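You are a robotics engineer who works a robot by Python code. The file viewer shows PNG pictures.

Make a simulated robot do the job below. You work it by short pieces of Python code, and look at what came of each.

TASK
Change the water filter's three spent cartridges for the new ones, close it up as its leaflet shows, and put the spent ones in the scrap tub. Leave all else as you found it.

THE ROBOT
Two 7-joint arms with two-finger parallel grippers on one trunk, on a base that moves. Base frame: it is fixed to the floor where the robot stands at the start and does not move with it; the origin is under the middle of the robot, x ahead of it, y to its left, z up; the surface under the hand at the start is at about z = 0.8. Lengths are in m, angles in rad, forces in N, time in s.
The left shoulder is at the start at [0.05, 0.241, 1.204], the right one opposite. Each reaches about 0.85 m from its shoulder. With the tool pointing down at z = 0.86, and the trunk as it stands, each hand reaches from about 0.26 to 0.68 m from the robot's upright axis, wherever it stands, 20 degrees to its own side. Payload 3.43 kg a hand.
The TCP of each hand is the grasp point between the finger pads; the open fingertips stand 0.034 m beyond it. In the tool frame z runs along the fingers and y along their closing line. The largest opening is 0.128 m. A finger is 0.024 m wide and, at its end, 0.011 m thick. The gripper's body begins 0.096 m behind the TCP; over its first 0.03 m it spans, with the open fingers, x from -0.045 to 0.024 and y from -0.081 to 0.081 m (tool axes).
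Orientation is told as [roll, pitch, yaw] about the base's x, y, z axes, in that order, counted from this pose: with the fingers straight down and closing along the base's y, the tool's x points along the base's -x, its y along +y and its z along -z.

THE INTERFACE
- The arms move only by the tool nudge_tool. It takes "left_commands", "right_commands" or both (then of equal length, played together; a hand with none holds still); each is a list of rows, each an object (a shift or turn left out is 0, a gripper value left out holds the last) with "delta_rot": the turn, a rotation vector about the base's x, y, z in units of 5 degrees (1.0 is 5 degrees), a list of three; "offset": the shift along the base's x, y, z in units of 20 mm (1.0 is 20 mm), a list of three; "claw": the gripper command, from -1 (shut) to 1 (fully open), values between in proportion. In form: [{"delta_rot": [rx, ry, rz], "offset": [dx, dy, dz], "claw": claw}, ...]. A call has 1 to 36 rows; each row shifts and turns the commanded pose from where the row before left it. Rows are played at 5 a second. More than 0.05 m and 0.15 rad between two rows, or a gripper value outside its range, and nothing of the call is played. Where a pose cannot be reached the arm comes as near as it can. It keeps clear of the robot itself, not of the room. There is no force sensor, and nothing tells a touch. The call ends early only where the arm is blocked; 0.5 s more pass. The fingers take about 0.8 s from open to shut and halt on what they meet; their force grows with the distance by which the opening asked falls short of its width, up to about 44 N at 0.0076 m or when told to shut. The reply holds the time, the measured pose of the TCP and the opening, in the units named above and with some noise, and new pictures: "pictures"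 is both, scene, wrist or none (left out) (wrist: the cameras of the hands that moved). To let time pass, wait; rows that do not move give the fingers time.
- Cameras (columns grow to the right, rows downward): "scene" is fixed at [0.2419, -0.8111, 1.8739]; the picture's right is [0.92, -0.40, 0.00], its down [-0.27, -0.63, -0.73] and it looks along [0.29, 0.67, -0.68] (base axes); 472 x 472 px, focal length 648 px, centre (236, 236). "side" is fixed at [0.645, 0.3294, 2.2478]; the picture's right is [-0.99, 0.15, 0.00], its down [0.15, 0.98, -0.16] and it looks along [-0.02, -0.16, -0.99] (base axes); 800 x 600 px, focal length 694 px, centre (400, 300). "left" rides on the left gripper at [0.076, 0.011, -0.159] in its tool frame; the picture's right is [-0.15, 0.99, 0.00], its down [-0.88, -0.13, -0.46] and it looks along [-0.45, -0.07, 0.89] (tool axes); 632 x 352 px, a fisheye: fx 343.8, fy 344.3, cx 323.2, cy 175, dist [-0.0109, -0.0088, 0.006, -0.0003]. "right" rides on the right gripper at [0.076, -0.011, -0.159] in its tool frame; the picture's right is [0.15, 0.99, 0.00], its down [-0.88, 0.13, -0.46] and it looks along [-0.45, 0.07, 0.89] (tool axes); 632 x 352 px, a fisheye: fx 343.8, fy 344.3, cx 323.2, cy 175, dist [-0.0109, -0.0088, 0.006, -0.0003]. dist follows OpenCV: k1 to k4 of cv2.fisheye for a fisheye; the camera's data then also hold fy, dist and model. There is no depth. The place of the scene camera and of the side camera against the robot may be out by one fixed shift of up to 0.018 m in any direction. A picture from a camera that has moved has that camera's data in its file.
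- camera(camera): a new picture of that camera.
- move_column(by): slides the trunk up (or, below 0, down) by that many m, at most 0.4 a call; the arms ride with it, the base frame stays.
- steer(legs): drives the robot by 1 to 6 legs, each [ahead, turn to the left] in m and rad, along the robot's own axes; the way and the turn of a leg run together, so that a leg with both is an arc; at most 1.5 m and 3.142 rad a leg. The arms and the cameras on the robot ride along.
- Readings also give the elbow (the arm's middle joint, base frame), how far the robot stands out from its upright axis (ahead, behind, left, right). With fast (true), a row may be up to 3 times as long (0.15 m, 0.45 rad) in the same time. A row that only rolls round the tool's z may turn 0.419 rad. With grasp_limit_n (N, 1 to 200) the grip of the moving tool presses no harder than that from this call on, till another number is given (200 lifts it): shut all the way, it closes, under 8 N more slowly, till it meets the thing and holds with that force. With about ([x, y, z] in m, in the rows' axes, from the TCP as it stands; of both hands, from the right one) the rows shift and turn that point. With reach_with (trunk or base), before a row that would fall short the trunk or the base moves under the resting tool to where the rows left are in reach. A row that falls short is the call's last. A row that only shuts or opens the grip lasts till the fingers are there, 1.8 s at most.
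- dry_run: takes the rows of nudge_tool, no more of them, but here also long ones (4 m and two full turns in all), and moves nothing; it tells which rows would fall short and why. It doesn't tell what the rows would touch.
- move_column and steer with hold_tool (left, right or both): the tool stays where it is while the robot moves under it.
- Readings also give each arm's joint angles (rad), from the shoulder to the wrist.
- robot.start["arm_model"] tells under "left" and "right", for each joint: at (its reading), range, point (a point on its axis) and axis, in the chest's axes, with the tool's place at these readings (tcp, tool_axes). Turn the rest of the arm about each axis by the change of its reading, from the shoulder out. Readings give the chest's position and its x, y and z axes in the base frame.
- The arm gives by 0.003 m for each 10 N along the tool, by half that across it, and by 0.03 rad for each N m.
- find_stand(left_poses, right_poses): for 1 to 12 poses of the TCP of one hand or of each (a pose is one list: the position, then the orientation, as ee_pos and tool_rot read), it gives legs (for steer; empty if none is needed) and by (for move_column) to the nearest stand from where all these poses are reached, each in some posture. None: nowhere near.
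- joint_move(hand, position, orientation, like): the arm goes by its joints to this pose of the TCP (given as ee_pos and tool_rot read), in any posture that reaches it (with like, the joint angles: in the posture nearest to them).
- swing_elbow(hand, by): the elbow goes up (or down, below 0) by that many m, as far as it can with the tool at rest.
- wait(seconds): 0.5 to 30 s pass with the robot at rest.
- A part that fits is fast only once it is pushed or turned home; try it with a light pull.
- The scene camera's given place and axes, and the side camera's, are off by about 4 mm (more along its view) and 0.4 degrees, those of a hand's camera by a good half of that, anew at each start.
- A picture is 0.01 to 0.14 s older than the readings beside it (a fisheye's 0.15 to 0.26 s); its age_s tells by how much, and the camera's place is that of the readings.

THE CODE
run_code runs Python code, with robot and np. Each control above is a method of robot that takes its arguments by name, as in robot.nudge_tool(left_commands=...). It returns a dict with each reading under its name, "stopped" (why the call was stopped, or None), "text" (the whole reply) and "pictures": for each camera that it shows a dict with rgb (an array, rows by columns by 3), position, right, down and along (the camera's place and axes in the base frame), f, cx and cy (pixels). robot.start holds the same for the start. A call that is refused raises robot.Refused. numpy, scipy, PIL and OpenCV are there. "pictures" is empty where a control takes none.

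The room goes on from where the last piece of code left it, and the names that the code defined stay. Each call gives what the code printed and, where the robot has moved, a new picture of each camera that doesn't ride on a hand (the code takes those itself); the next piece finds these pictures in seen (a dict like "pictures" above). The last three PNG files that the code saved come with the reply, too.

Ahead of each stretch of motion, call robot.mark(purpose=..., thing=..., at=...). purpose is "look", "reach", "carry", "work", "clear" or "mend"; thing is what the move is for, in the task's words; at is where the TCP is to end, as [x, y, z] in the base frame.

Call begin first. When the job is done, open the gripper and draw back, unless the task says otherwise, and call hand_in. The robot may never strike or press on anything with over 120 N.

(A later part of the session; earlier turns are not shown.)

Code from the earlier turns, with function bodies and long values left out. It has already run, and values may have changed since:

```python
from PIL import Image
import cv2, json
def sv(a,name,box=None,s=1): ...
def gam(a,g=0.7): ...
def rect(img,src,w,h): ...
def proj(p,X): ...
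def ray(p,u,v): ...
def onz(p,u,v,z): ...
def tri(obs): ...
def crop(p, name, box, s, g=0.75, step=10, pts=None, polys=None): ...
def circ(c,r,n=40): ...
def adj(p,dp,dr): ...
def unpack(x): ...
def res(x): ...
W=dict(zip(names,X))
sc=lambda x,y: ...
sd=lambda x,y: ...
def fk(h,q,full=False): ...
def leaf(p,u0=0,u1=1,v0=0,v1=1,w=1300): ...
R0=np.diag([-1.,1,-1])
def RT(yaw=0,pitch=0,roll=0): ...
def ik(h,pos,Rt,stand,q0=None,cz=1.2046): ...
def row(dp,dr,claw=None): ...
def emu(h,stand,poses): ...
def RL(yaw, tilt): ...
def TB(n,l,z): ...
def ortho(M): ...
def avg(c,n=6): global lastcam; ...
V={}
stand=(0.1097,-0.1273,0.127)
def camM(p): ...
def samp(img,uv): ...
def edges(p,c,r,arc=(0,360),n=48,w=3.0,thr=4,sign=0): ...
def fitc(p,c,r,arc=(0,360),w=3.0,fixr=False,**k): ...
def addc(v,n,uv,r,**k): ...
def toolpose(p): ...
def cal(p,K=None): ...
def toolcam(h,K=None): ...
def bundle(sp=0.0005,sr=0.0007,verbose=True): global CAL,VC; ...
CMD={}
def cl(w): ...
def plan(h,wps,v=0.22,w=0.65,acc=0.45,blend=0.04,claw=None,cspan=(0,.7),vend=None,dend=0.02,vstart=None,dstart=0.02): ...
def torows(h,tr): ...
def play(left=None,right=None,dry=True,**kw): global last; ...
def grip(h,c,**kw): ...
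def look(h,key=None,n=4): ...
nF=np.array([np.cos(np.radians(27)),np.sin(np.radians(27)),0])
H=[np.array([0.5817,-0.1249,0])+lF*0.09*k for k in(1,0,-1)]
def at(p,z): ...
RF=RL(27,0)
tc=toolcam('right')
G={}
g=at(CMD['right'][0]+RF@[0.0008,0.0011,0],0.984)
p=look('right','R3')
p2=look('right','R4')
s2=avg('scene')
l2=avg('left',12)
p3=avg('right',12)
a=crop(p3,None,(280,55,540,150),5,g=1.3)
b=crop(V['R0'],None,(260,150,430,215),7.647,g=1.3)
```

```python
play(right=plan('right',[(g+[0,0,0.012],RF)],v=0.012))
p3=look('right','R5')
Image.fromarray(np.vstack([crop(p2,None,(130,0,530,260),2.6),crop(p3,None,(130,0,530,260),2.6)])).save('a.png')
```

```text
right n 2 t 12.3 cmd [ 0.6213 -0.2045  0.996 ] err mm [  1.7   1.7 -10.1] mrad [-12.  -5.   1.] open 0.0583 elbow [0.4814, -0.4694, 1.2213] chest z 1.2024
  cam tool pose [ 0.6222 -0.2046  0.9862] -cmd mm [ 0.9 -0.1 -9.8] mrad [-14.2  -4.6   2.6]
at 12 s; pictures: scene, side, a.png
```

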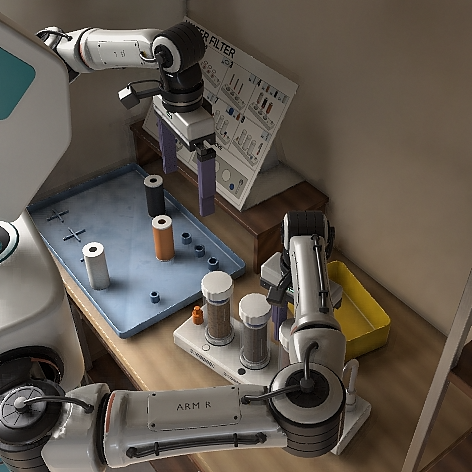

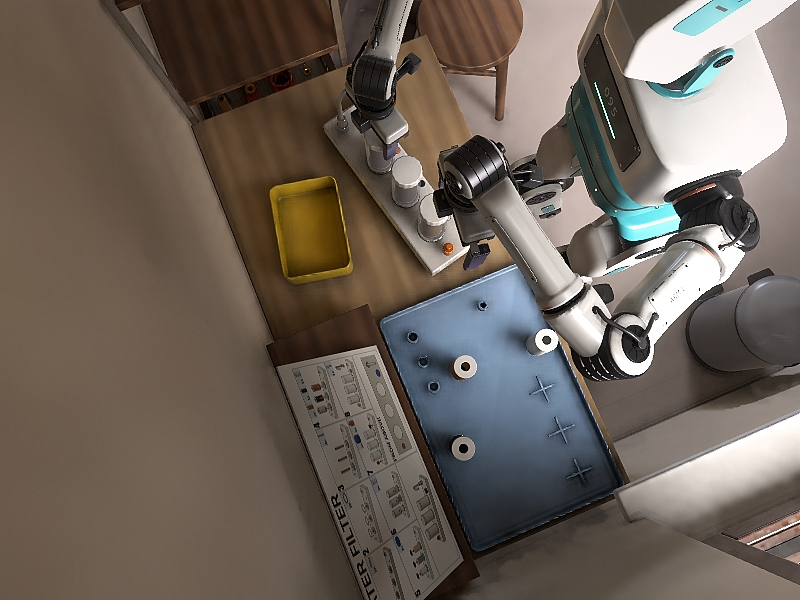

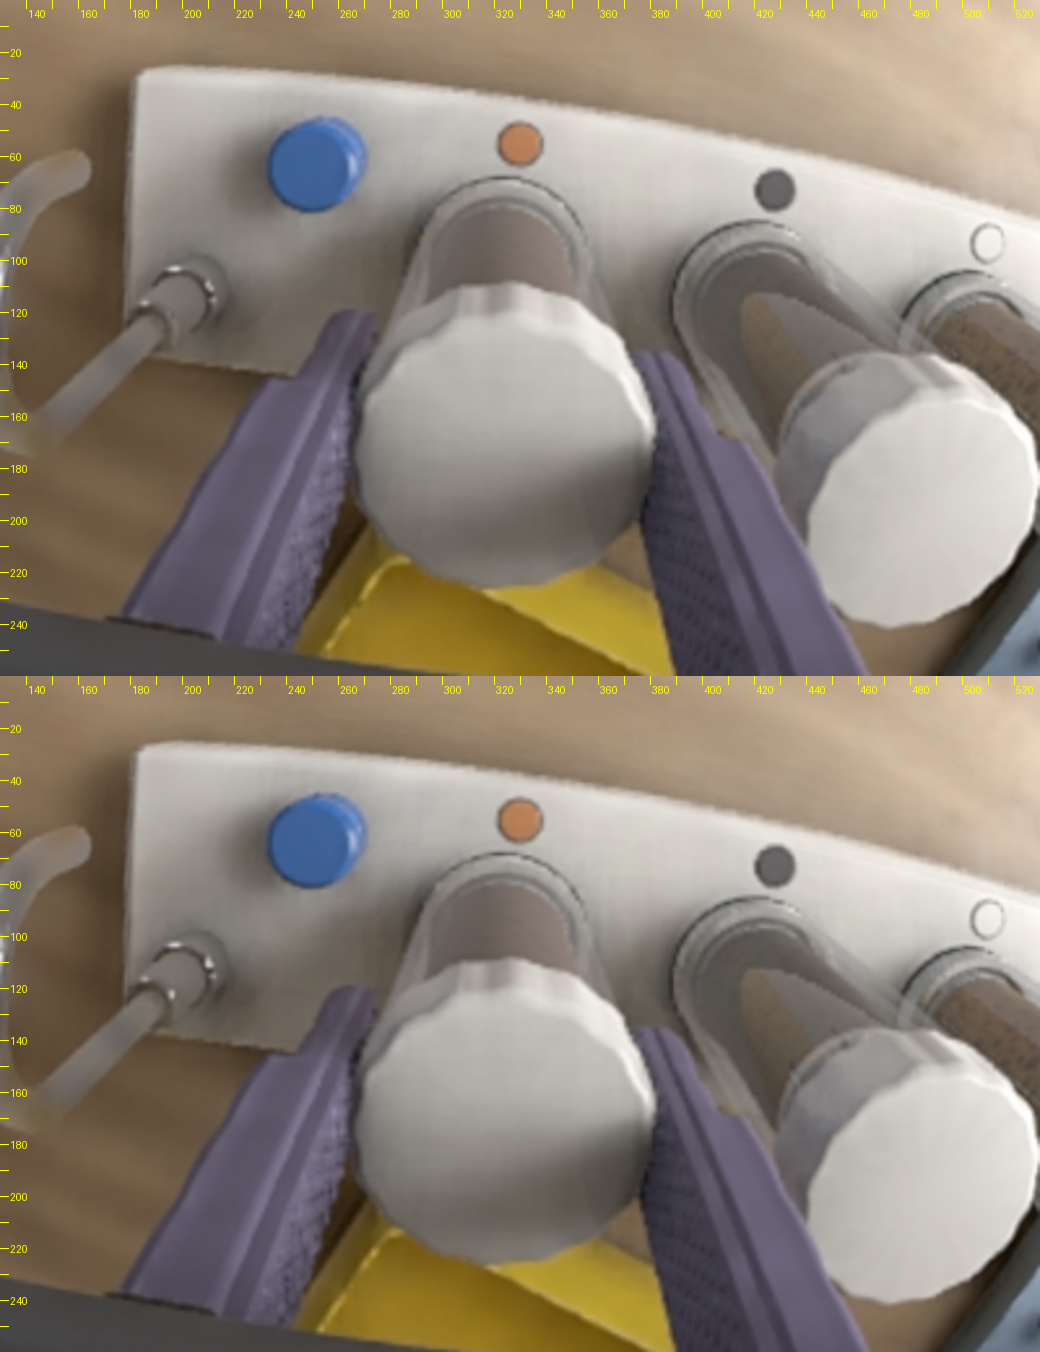

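```python
play(right=plan('right',[(g+[0,0,0.001],RF)],v=0.02))
robot.mark(purpose='work',thing='third housing: turn it loose',at=list(g+[0,0,0.001]))
play(right=plan('right',[(g+[0,0,0.001],RL(27+5,0))],w=0.15,v=0.05))
p3=look('right','R5')
Image.fromarray(np.vstack([crop(p2,None,(130,0,530,260),2.6),crop(p3,None,(130,0,530,260),2.6,pts=[W['dotO'],W['dotK'],W['dotW']])])).save('a.png')
```

```text
right n 3 t 13.1 cmd [ 0.6213 -0.2045  0.985 ] err mm [ 2.8 -0.9 -3.1] mrad [0. 4. 5.] open 0.0583 elbow [0.4826, -0.4668, 1.2168] chest z 1.2025
right n 4 t 14.2 cmd [ 0.6213 -0.2045  0.985 ] err mm [ 2.8 -0.8 -3.1] mrad [ 1.  2. -5.] open 0.0583 elbow [0.4793, -0.4691, 1.217] chest z 1.2023
  cam tool pose [ 0.6225 -0.2066  0.9826] -cmd mm [ 1.2 -2.1 -2.4] mrad [ 0.1  2.7 -4.8]
at 14 s; pictures: scene, side, a.png
```

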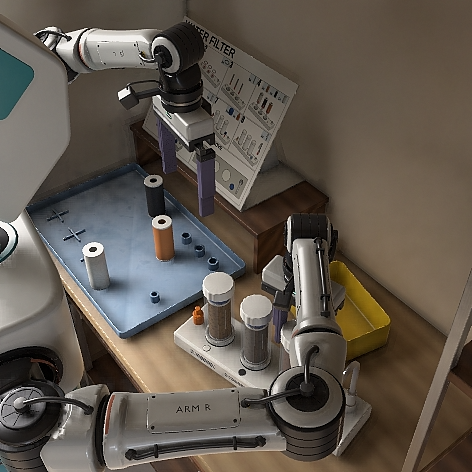

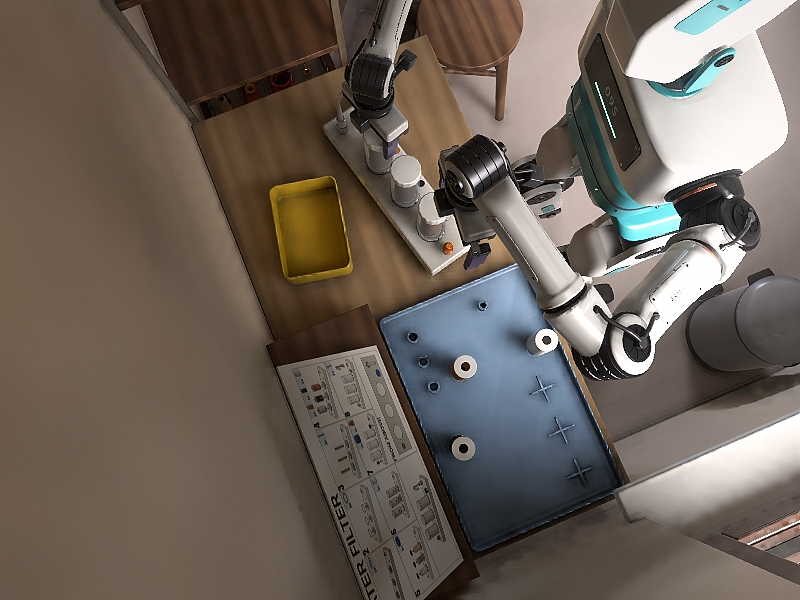

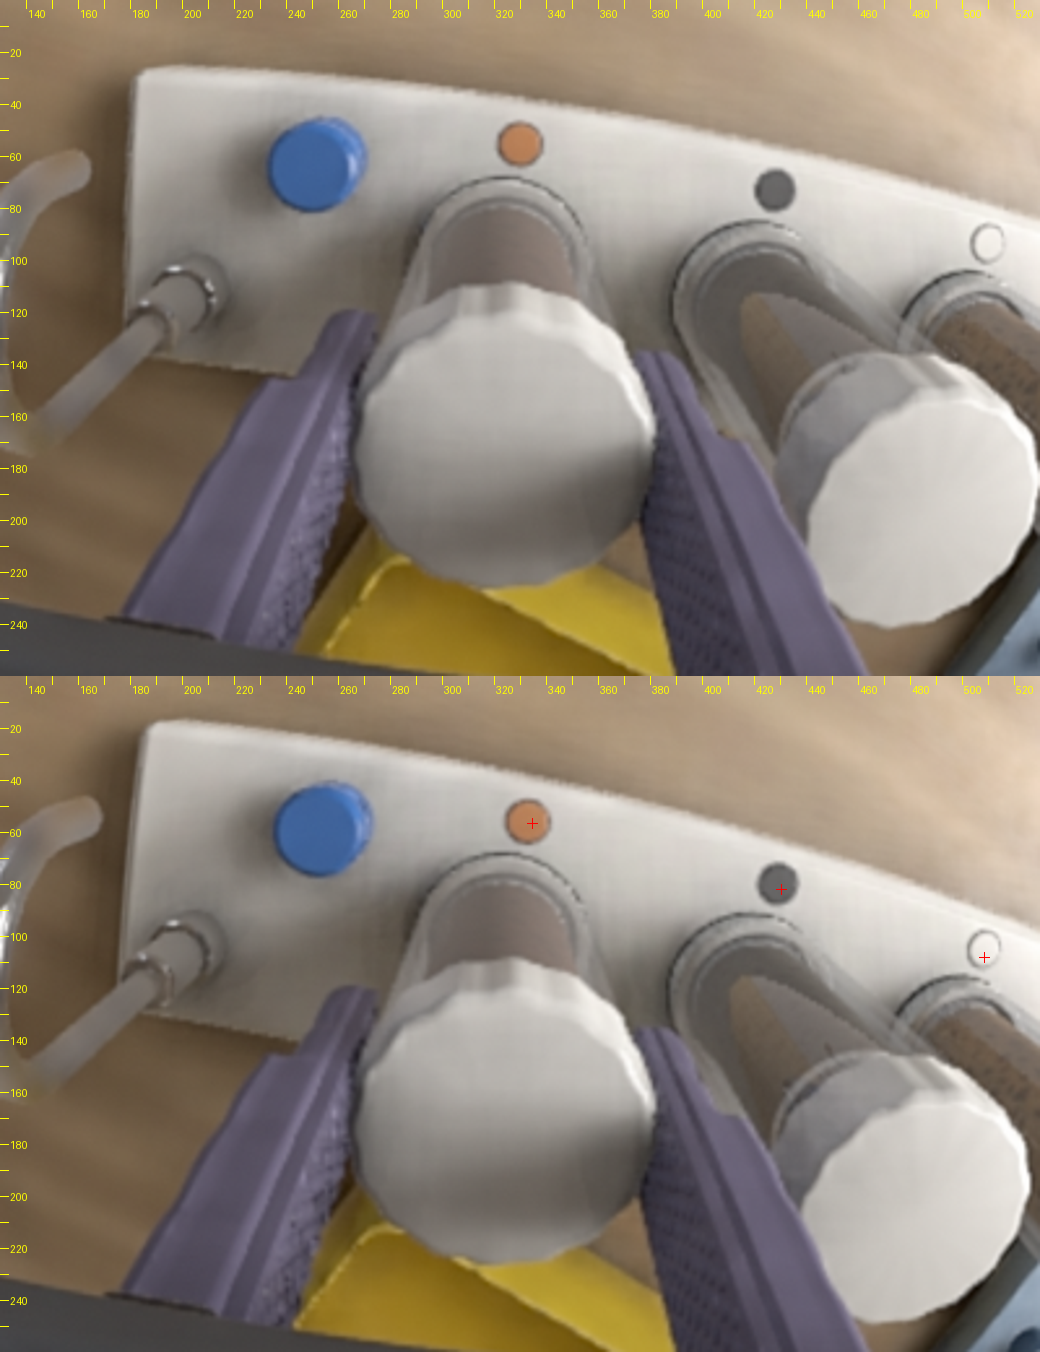

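```python
g=g+[0.0012,-0.0012,0]
play(right=plan('right',[(g+[0,0,0.003],RL(27+30,0))],w=0.5,v=0.1))
p3=look('right','R6')
Image.fromarray(np.vstack([crop(p2,None,(130,0,530,260),2.6),crop(p3,None,(130,0,530,260),2.6,pts=[W['dotO'],W['dotK'],W['dotW']])])).save('a.png')
print(last['right_joint angles'])
```

```text
right n 6 t 15.8 cmd [ 0.6225 -0.2057  0.987 ] err mm [ 1.4  0.6 -4.9] mrad [ 0.  2. -2.] open 0.0583 elbow [0.4793, -0.4691, 1.217] chest z 1.2063
  cam tool pose [ 0.6239 -0.2071  0.9825] -cmd mm [ 1.4 -1.5 -4.5] mrad [-2.7  0.5 -1.9]
[1.613, 0.555, -1.59, 1.571, 1.606, -1.576, 0.15]
at 16 s; pictures: scene, side, a.png
```

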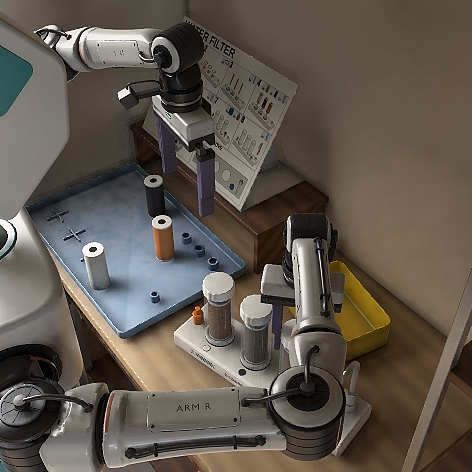

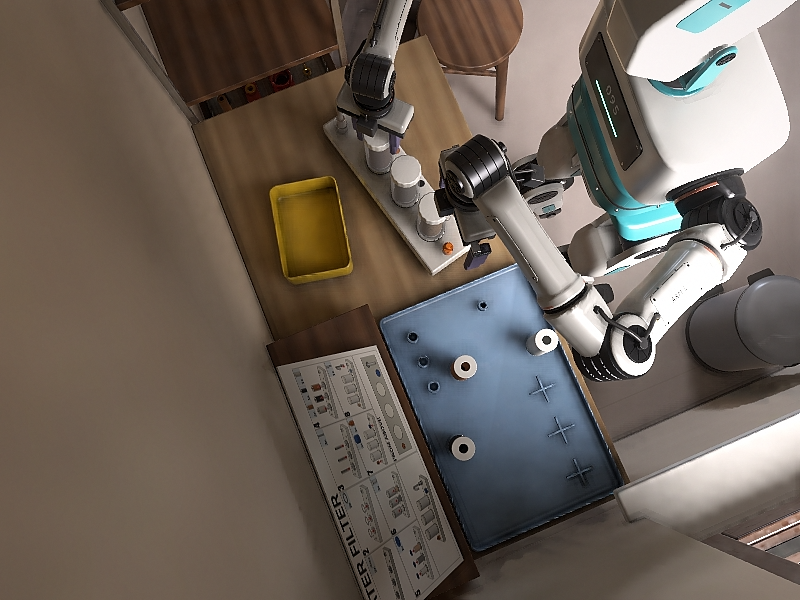

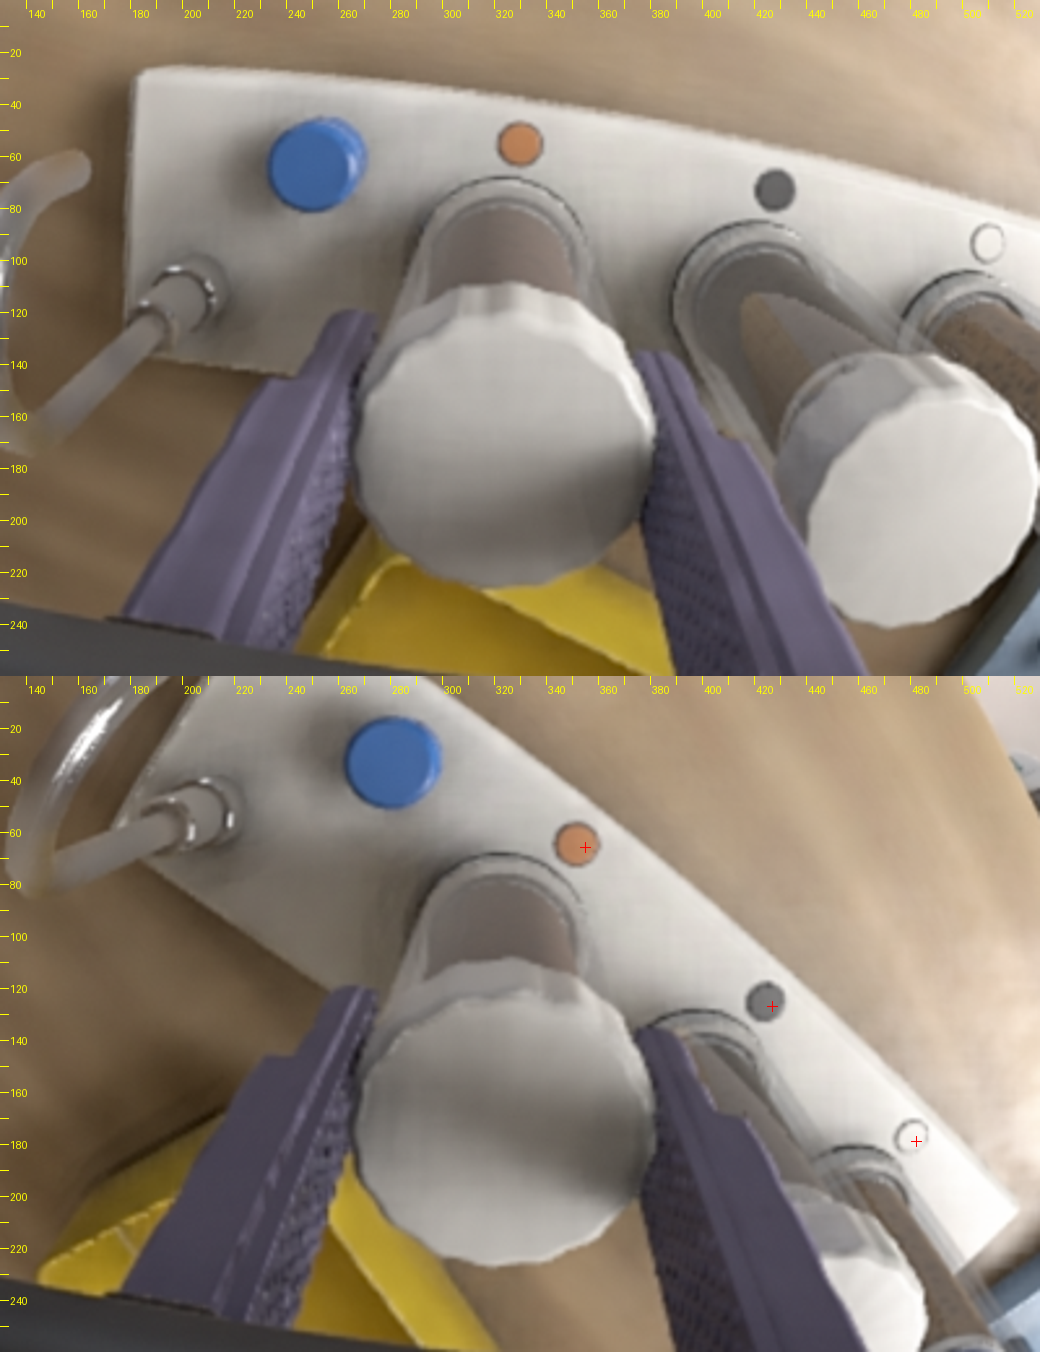

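```python
play(right=plan('right',[(g+[0,0,0.004],RL(27+95,0))],w=0.65,v=0.1))
p3=look('right','R7')
crop(p3,'a.png',(130,0,530,260),3,pts=[W['dotO'],W['dotK'],W['dotW']])
print(last['right_joint angles'])
```

```text
right n 10 t 18.1 cmd [ 0.6225 -0.2057  0.988 ] err mm [ 0.4  0.9 -5.3] mrad [-3.  1.  2.] open 0.0583 elbow [0.4815, -0.4714, 1.2153] chest z 1.2104
  cam tool pose [ 0.623  -0.2055  0.9824] -cmd mm [ 0.5  0.2 -5.6] mrad [-1.6 -0.4  4.3]
[1.581, 0.557, -1.555, 1.578, 1.578, -1.593, -0.983]
at 18 s; pictures: scene, side, a.png
```

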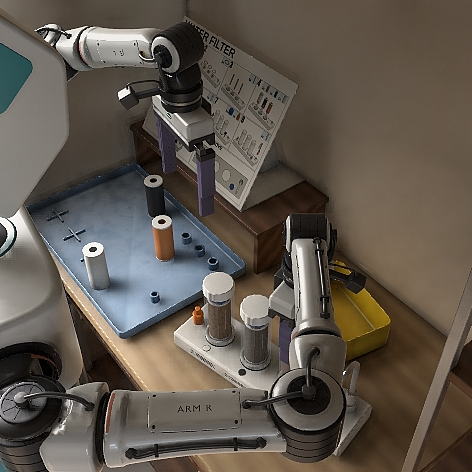

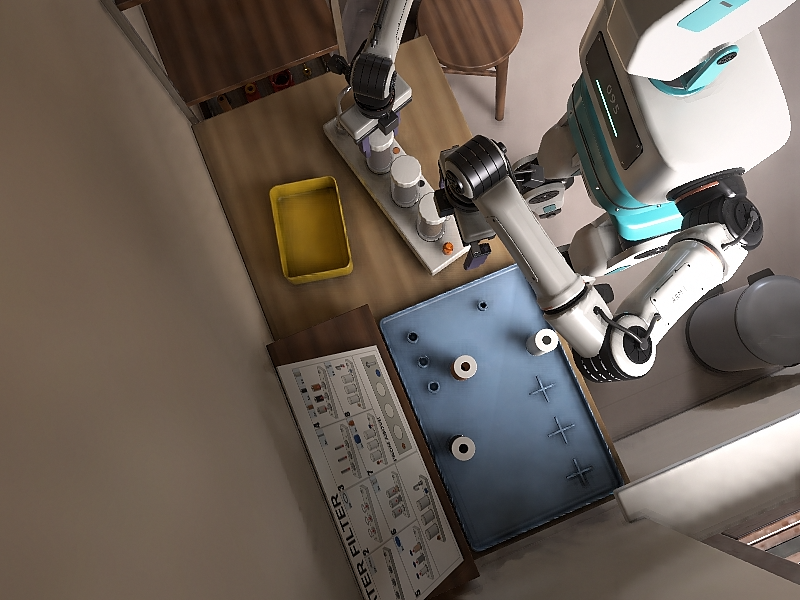

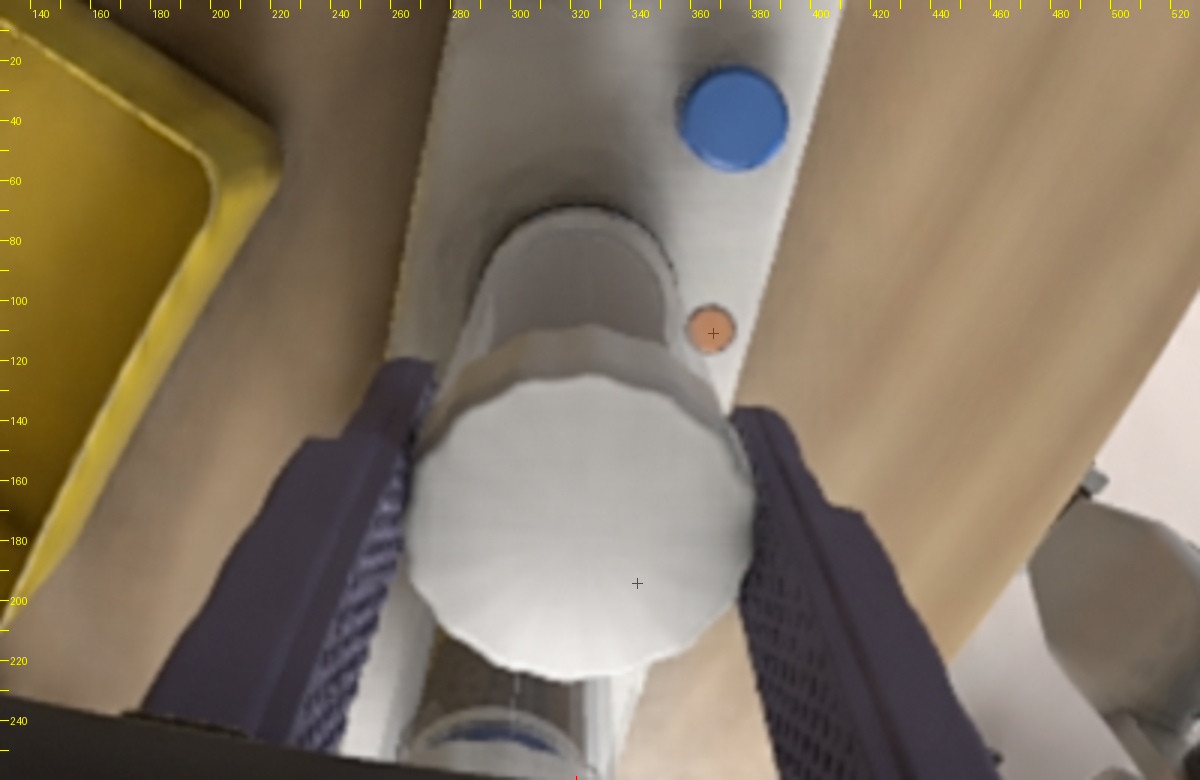

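```python
def shift(a,b,box):
    A=cv2.cvtColor(a['rgb'].astype(np.float32),cv2.COLOR_RGB2GRAY);B=cv2.cvtColor(b['rgb'].astype(np.float32),cv2.COLOR_RGB2GRAY)
    T=A[box[1]:box[3],box[0]:box[2]];M=np.float32([[1,0,box[0]],[0,1,box[1]]])
    cc,M=cv2.findTransformECC(T,B,M,cv2.MOTION_TRANSLATION,(3,100,1e-6),None,3)
    return M[:,2]-box[:2],cc
sN=avg('scene',8);dN=avg('side',8);lN=avg('left',8)
a,c1=shift(V['scene_a'],sN,(288,216,330,245));b,c2=shift(V['side_a'],dN,(353,56,392,86))
print(a,c1,b,c2)
Xw=np.array([0.6215,-0.205,1.24])
cs=cal(V['scene']);cd=cal(V['side'])
print('wrist moved',tri([(cs,*(proj(cs,Xw)[0]+a)),(cd,*(proj(cd,Xw)[0]+b))])[0]-Xw,proj(cs,Xw),proj(cd,Xw))
for nm,Xp,bs,bd in[('inlet',W['inlet'],(188,303,206,327),(438,238,458,258)),('dotK',W['dotK'],(234,366,248,378),(416,178,428,190))]:
    a,c1=shift(V['scene_a'],sN,bs);b,c2=shift(V['side_a'],dN,bd)
    print(nm,tri([(cs,*(proj(cs,Xp)[0]+a)),(cd,*(proj(cd,Xp)[0]+b))])[0]-Xp,c1,c2)
Image.fromarray(np.hstack([crop(V['L2'],None,(100,90,220,210),6,g=1),crop(lN,None,(100,90,220,210),6,g=1)])).save('a.png')
Image.fromarray(np.hstack([crop(V['scene_a'],None,(230,290,330,400),7),crop(sN,None,(230,290,330,400),7)])).save('b.png')
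Image.fromarray(np.hstack([crop(V['side_a'],None,(340,100,440,215),7),crop(dN,None,(340,100,440,215),7)])).save('c.png')
```

```text
[0.1978 0.3325] 0.9943725463325579 [-0.3037 -0.3684] 0.9889529417165165
wrist moved [ 0.0002 -0.0007 -0.0001] [[306.5009 222.9975]] [[374.0895  68.6863]]
inlet [ 0.0006 -0.0014  0.0004] 0.9811779389510844 0.9712996508806478
dotK [ 0.001  -0.001  -0.0004] 0.9929141252174233 0.9830317590910328
at 18 s; pictures: a.png, b.png, c.png
```

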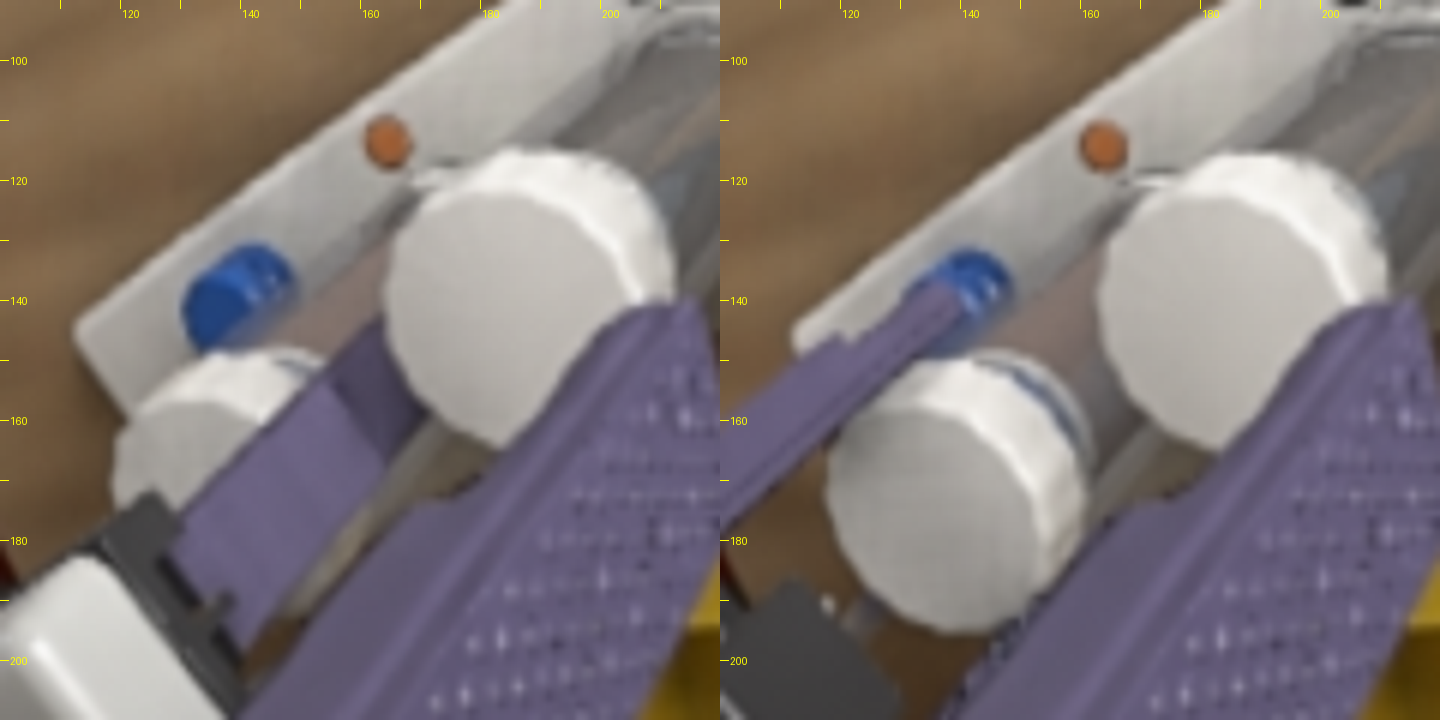

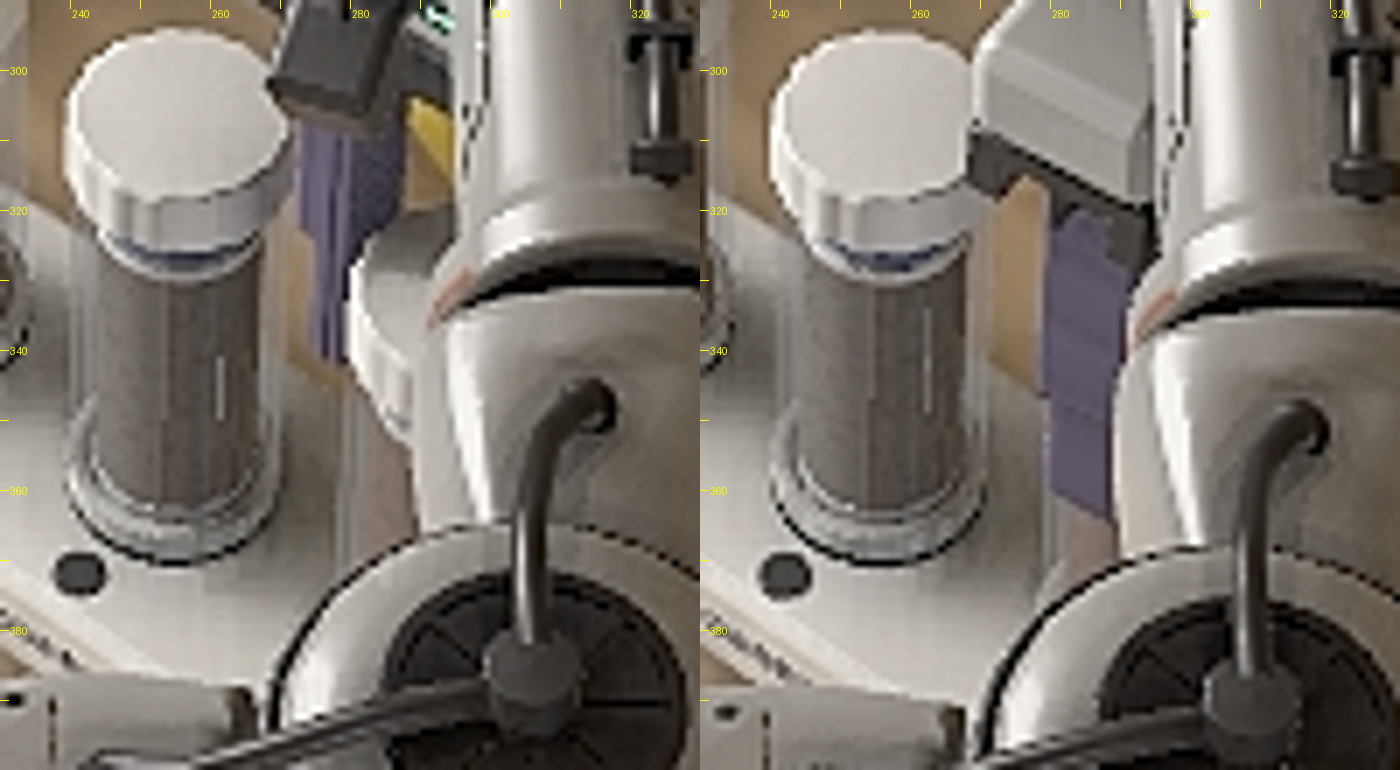

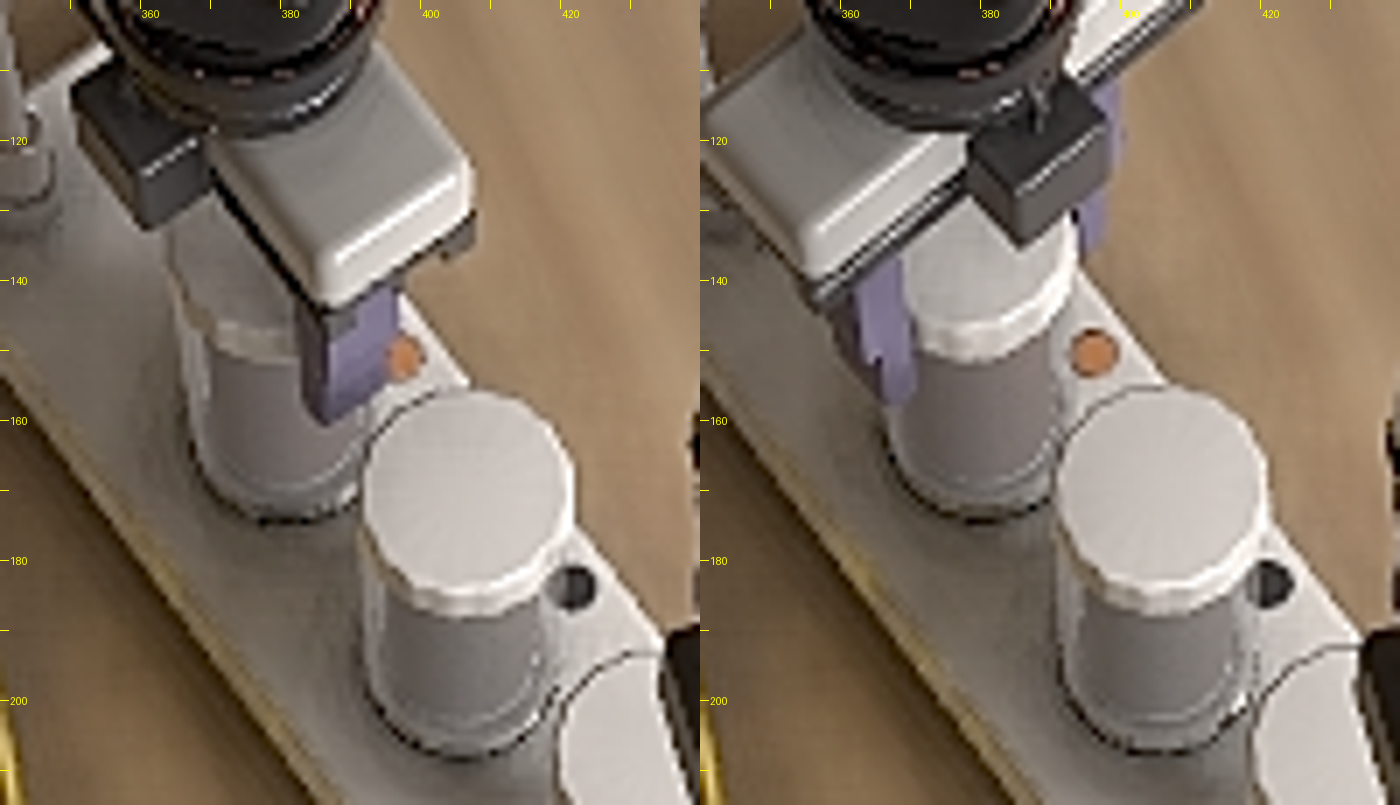

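```python
import matplotlib; 
```

```text
Traceback (most recent call last):
  File "code29", line 2, in <module>
    import matplotlib;
    ^^^^^^^^^^^^^^^^^
ModuleNotFoundError: No module named 'matplotlib'
at 18 s; pictures: none, as the robot has not moved
```

```python
s1,_=shift(V['L1'],lN,(166,112,212,140));print('H2 shift',s1)
d=np.array([0.80,-0.60]);nn=np.array([0.6,0.8])
t=np.arange(-30,26,.5)
def prof(p,off):
    uv=np.array([139.,172])+off+t[:,None,None]*d+np.linspace(-4,4,9)[None,:,None]*nn
    return samp(p['rgb'],uv).mean(1)
A=prof(V['L1'],0);B=prof(lN,s1)
for i in range(len(t)):
    if t[i]<-17 or t[i]>13:print(t[i],A[i].round(),B[i].round())
```

```text
H2 shift [-0.8222  0.6681]
-30.0 [89. 69. 49.] [68. 66. 66.]
-29.5 [89. 69. 49.] [69. 66. 65.]
-29.0 [89. 70. 50.] [71. 68. 66.]
-28.5 [89. 70. 50.] [76. 71. 67.]
-28.0 [89. 70. 50.] [83. 76. 71.]
-27.5 [89. 70. 50.] [91. 82. 74.]
-27.0 [89. 70. 50.] [96. 84. 74.]
-26.5 [89. 70. 50.] [95. 81. 68.]
-26.0 [89. 70. 50.] [91. 75. 60.]
-25.5 [89. 70. 50.] [86. 69. 53.]
-25.0 [88. 70. 50.] [83. 65. 47.]
-24.5 [88. 69. 50.] [82. 64. 45.]
-24.0 [88. 69. 50.] [82. 64. 45.]
-23.5 [88. 69. 50.] [82. 63. 45.]
-23.0 [88. 69. 50.] [82. 63. 45.]
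-22.5 [87. 69. 50.] [81. 62. 45.]
-22.0 [87. 68. 50.] [79. 61. 44.]
-21.5 [86. 68. 50.] [78. 61. 45.]
-21.0 [86. 70. 53.] [80. 65. 50.]
-20.5 [91. 76. 61.] [89. 75. 63.]
-20.0 [103.  90.  77.] [105.  94.  84.]
-19.5 [120. 109.  98.] [125. 117. 108.]
-19.0 [137. 129. 119.] [142. 136. 129.]
-18.5 [150. 143. 134.] [152. 146. 141.]
-18.0 [157. 150. 143.] [156. 151. 146.]
-17.5 [159. 153. 146.] [156. 152. 148.]
13.5 [233. 231. 226.] [233. 230. 225.]
14.0 [229. 226. 221.] [228. 225. 220.]
14.5 [225. 223. 217.] [225. 222. 217.]
15.0 [222. 220. 214.] [224. 220. 215.]
15.5 [220. 217. 212.] [222. 219. 213.]
16.0 [218. 215. 209.] [221. 217. 212.]
16.5 [215. 212. 207.] [219. 216. 210.]
17.0 [213. 210. 204.] [218. 214. 208.]
17.5 [211. 208. 202.] [216. 213. 206.]
18.0 [209. 206. 200.] [215. 212. 205.]
18.5 [207. 204. 199.] [215. 211. 205.]
19.0 [206. 203. 198.] [215. 211. 206.]
19.5 [205. 203. 198.] [214. 210. 206.]
20.0 [202. 200. 197.] [209. 207. 204.]
20.5 [194. 193. 193.] [198. 197. 197.]
21.0 [180. 181. 183.] [179. 179. 182.]
21.5 [161. 162. 168.] [154. 155. 161.]
22.0 [140. 142. 150.] [129. 131. 139.]
22.5 [123. 125. 134.] [111. 114. 124.]
23.0 [115. 117. 126.] [107. 109. 119.]
23.5 [117. 120. 127.] [113. 115. 123.]
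24.0 [129. 131. 136.] [125. 127. 133.]
24.5 [141. 142. 145.] [138. 138. 142.]
25.0 [148. 149. 150.] [145. 145. 147.]
25.5 [147. 146. 146.] [145. 143. 144.]
at 18 s; pictures: none, as the robot has not moved
```

```python
def boxpts(lo,hi,st=0.008):
    ax=[np.linspace(a,b,max(2,int((b-a)/st)+2)) for a,b in zip(lo,hi)]
    X=np.stack(np.meshgrid(*ax,indexing='ij'),-1).reshape(-1,3)
    return X[np.any((X==lo)|(X==hi),axis=1)]
def handpts(h,w):
    sg=1 if h=='left' else -1;L=[]
    for s in(1,-1):
        y=sorted([s*w/2,s*(w/2+.0105)]);L.append(boxpts([-.012,y[0],-.007],[.012,y[1],.034],.005))
        y=sorted([s*w/2,s*(w/2+.0175)]);L.append(boxpts([-.012,y[0],-.096],[.012,y[1],-.007],.006))
    L+=[boxpts([-.045,-.081,-.126],[.024,.081,-.096]),boxpts([-.045,-.07,-.17],[.035,.07,-.126],.012),boxpts([-.08,-.025,-.19],[-.04,.025,-.125],.012),
        boxpts([.05,.011*sg-.025,-.2],[.11,.011*sg+.025,-.14],.012),boxpts([-.045,-.045,-.29],[.045,.045,-.17],.015)]
    return np.vstack(L)
def dcyl(X,c,r,z0,z1):
    a=np.hypot(X[:,0]-c[0],X[:,1]-c[1])-r;b=np.maximum(z0-X[:,2],X[:,2]-z1)
    return (np.hypot(np.maximum(a,0),np.maximum(b,0))+np.minimum(np.maximum(a,b),0)).min()
H=[q+[0.0006,-0.0008,0]+[-0.0008,0.0004,0] for q in H];print(H)
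OB={'H1':(H[0],.029,.83,.991),'H2':(H[1],.029,.83,.991),'H3':(H[2],.029,.83,.991),'inlet':(W['inlet'],.01,.83,.878),'spout':([.68,-.30],.04,.83,1.005),'knob':(W['knob'],.015,.83,.862),
    'cW':(W['cW'],.0225,.8,.905),'cO':(W['cO'],.0225,.8,.905),'cK':(W['cK'],.0225,.8,.905),'post':([.67,-.475],.02,0,2)}
def clear(h,tr,skip=(),held=None,top=4):
    D={}
    for pos,R,c in tr:
        X=handpts(h,(c+1)*.064 if held is None else 2*held[0])@R.T+pos
        for k,o in OB.items():
            if k not in skip:D[k]=min(D.get(k,9),dcyl(X,*o))
        D['table']=min(D.get('table',9),X[:,2].min()-0.8)
        if held is not None:
            rr,z0,z1=held[:3];Hx=np.vstack([circ([0,0,z],rr,16) for z in np.linspace(z0,z1,12)])
            Hx=Hx@(R@(held[3] if len(held)>3 else R0).T).T+pos
            for k,o in OB.items():
                if k not in skip:D['held-'+k]=min(D.get('held-'+k,9),dcyl(Hx,*o))
    print(h,'clear',[(k,round(float(v),3)) for k,v in sorted(D.items(),key=lambda x:x[1])[:top]])
from scipy.spatial import cKDTree
def hh(L,Rr):
    return cKDTree(handpts('left',(L[2]+1)*.064)@L[1].T+L[0]).query(handpts('right',max(.058,(Rr[2]+1)*.064))@Rr[1].T+Rr[0])[0].min()
T=(H[0]+H[1])/2-0.038*nF
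for psi,tilt in[(-15,40),(-20,42),(-25,45),(-10,38)]:
    RP=RL(psi,tilt);tcp=at(T,0.837)-RP@[0.012,0,0.034]
    tr=plan('left',[([0.45,-0.04,1.05],RL(psi,tilt*.7)),(tcp+[0,0,0.045]-RP[:,2]*0.04,RP),(tcp+[0,0,0.008],RP)],claw=-1,cspan=(0,.55))
    print(psi,tilt,tcp,len(tr),robot.dry_run(left_commands=torows('left',tr))['text'][:200]);clear('left',tr)
    print('   hands',[round(hh(tr[-1],(at(q,.982),RF,cl(.07))),3) for q in H],ik('left',tcp,RP,stand))
```

```text
[array([ 0.5406, -0.0451,  0.    ]), array([ 0.5815, -0.1253,  0.    ]), array([ 0.6224, -0.2055,  0.    ])]
-15 40 [ 0.515  -0.0992  0.8708] 12 every row is in reach
left clear [('H1', 0.009), ('H2', 0.011), ('table', 0.045), ('inlet', 0.075)]
   hands [np.float64(0.002), np.float64(0.046), np.float64(0.094)] (array([ 1.465 ,  0.2454, -2.038 ,  2.1105, -2.6621,  1.2959, -1.337 ]), np.float64(6.14504876483478e-07), np.float64(0.20019676320950897), array([0.4213, 0.2141, 1.1634]))
-20 42 [ 0.5142 -0.0977  0.8703] 13 every row is in reach
left clear [('H1', 0.009), ('H2', 0.012), ('table', 0.045), ('inlet', 0.068)]
   hands [np.float64(0.002), np.float64(0.05), np.float64(0.102)] (array([ 1.4022,  0.3237, -2.0105,  2.1395, -2.7617,  1.2549, -1.4481]), np.float64(4.0218867630937433e-07), np.float64(0.10067193798792928), array([0.41  , 0.2363, 1.1459]))
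-25 45 [ 0.5131 -0.0959  0.8695] 13 every row is in reach
left clear [('H1', 0.011), ('H2', 0.013), ('table', 0.045), ('inlet', 0.061)]
   hands [np.float64(0.002), np.float64(0.058), np.float64(0.113)] (array([ 1.5623,  0.281 , -2.2082,  2.1658, -2.8623,  1.1236, -1.2779]), np.float64(4.2843121577825675e-06), np.float64(1.7763568394002505e-15), array([0.4195, 0.2265, 1.1901]))
-10 38 [ 0.5159 -0.1005  0.8712] 12 every row is in reach
left clear [('H1', 0.009), ('H2', 0.01), ('table', 0.045), ('inlet', 0.078)]
   hands [np.float64(0.006), np.float64(0.042), np.float64(0.086)] (array([ 1.4909,  0.1898, -2.0304,  2.0751, -2.5679,  1.3361, -1.2691]), np.float64(1.0711039614223839e-06), np.float64(0.29447919641526354), array([0.4272, 0.1976, 1.1712]))
at 18 s; pictures: scene, side
```

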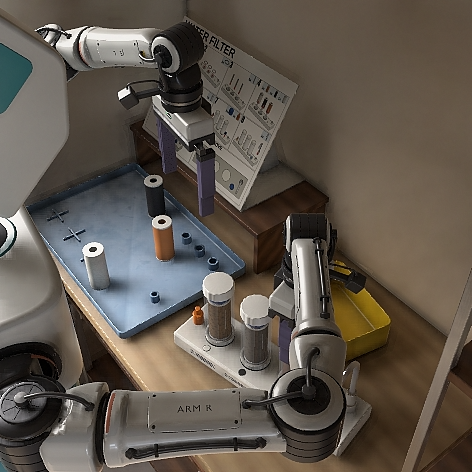

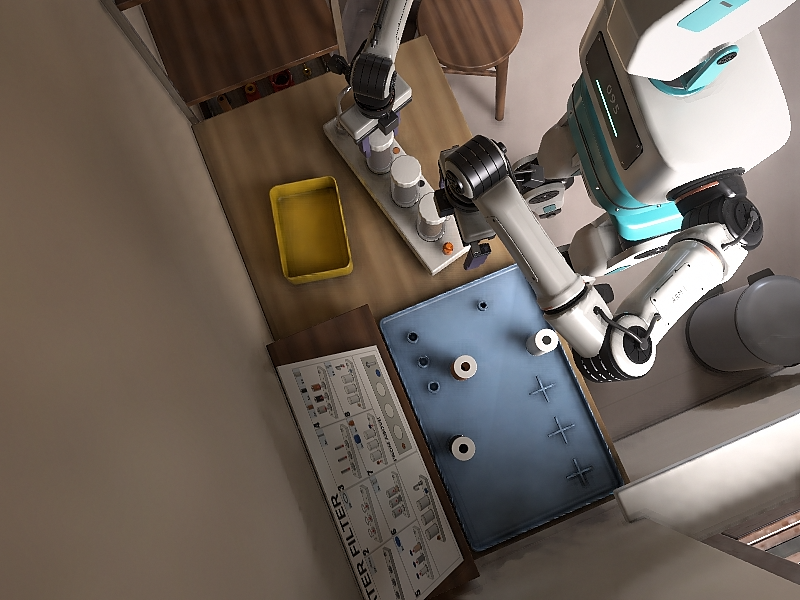

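```python
for psi,tilt in[(-15,42),(-15,48),(-10,48),(-5,45),(-5,52),(0,50)]:
    RP=RL(psi,tilt);tcp=at(T,0.837)-RP@[0.012,0,0.034]
    tr=plan('left',[([0.45,-0.04,1.05],RL(psi,tilt*.7)),(tcp+[0,0,0.045]-RP[:,2]*0.04,RP),(tcp,RP)],claw=-1,cspan=(0,.55))
    print(psi,tilt,robot.dry_run(left_commands=torows('left',tr))['text'][:160]);clear('left',tr)
    print('   hands at H1',[(y,round(float(hh(tr[-1],(at(H[0],.982),RL(y,0),cl(.07)))),3)) for y in(0,27,45,60,75,90,117)],ik('left',tcp,RP,stand)[0])
```

```text
-15 42 every row is in reach
left clear [('H2', 0.012), ('H1', 0.013), ('table', 0.037), ('inlet', 0.068)]
   hands at H1 [(0, 0.024), (27, 0.005), (45, 0.002), (60, 0.001), (75, 0.003), (90, 0.002), (117, 0.003)] [ 1.4674  0.2368 -2.0692  2.1235 -2.7175  1.3095 -1.2915]
-15 48 every row is in reach
left clear [('H2', 0.013), ('H1', 0.014), ('table', 0.037), ('inlet', 0.068)]
   hands at H1 [(0, 0.037), (27, 0.018), (45, 0.011), (60, 0.01), (75, 0.011), (90, 0.01), (117, 0.011)] [ 1.5126  0.1715 -2.2035  2.1494 -2.8623  1.3517 -1.1074]
-10 48 every row is in reach
left clear [('H2', 0.012), ('H1', 0.016), ('table', 0.037), ('inlet', 0.075)]
   hands at H1 [(0, 0.045), (27, 0.026), (45, 0.018), (60, 0.015), (75, 0.015), (90, 0.015), (117, 0.016)] [ 1.5013  0.116  -2.186   2.1238 -2.8043  1.4339 -1.0474]
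-5 45 every row is in reach
left clear [('H2', 0.011), ('H1', 0.016), ('table', 0.037), ('inlet', 0.081)]
   hands at H1 [(0, 0.046), (27, 0.027), (45, 0.018), (60, 0.014), (75, 0.014), (90, 0.014), (117, 0.013)] [ 1.4944  0.0886 -2.1254  2.0839 -2.6824  1.4685 -1.0451]
-5 52 every row is in reach
left clear [('H2', 0.013), ('H1', 0.018), ('table', 0.037), ('inlet', 0.081)]
   hands at H1 [(0, 0.062), (27, 0.043), (45, 0.033), (60, 0.029), (75, 0.029), (90, 0.029), (117, 0.03)] [ 1.4971  0.0121 -2.2371  2.0934 -2.807   1.5564 -0.901 ]
0 50 every row is in reach
left clear [('H2', 0.012), ('H1', 0.018), ('table', 0.037), ('inlet', 0.082)]
   hands at H1 [(0, 0.062), (27, 0.047), (45, 0.036), (60, 0.031), (75, 0.029), (90, 0.031), (117, 0.03)] [ 1.4847 -0.0148 -2.1833  2.0528 -2.7063  1.5934 -0.8912]
at 18 s; pictures: scene, side
```

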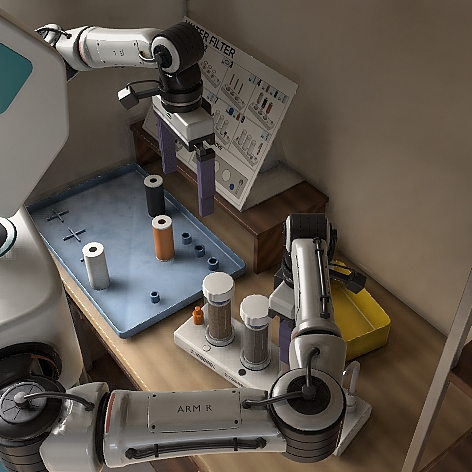

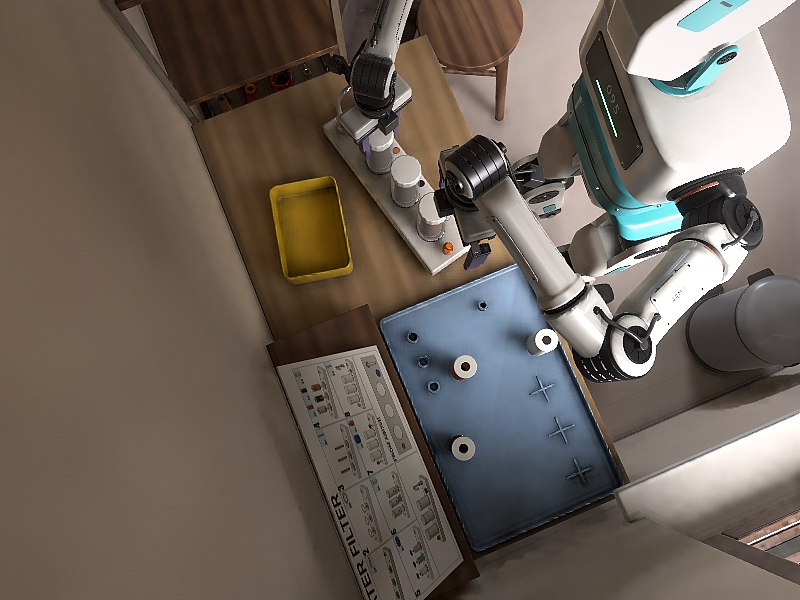

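```python
RP=RL(-8,47);TP=at(T,0.837)-RP@[0.012,0,0.034]
tr=plan('left',[([0.45,-0.04,1.05],RL(-8,33)),(TP+[0,0,0.045]-RP[:,2]*0.03,RP),(TP+[0,0,0.006],RP)],claw=-1,cspan=(0,.5),vend=0.06)
clear('left',tr)
robot.mark(purpose='reach',thing='base of the water filter, to hold it down',at=list(TP))
play(left=tr)
pl=look('left','L3');print(last['left_joint angles'])
crop(pl,'a.png',(0,0,632,352),2.2,pts=[W['dotO'],W['dotK'],W['dotW'],at(T,.837)],step=20)
```

```text
left clear [('H2', 0.012), ('H1', 0.013), ('table', 0.043), ('inlet', 0.079)]
left n 13 t 21.2 cmd [ 0.5107 -0.1001  0.875 ] err mm [ 1.  -1.7  0.1] mrad [2. 0. 1.] open 0.0 elbow [0.4346, 0.1666, 1.1825] chest z 1.2025
  cam tool pose [ 0.5109 -0.1005  0.8741] -cmd mm [ 0.2 -0.4 -0.9] mrad [ 2.4  0.4 -0.1]
[1.541, 0.077, -2.166, 2.119, -2.719, 1.45, -1.019]
at 21 s; pictures: scene, side, a.png
```

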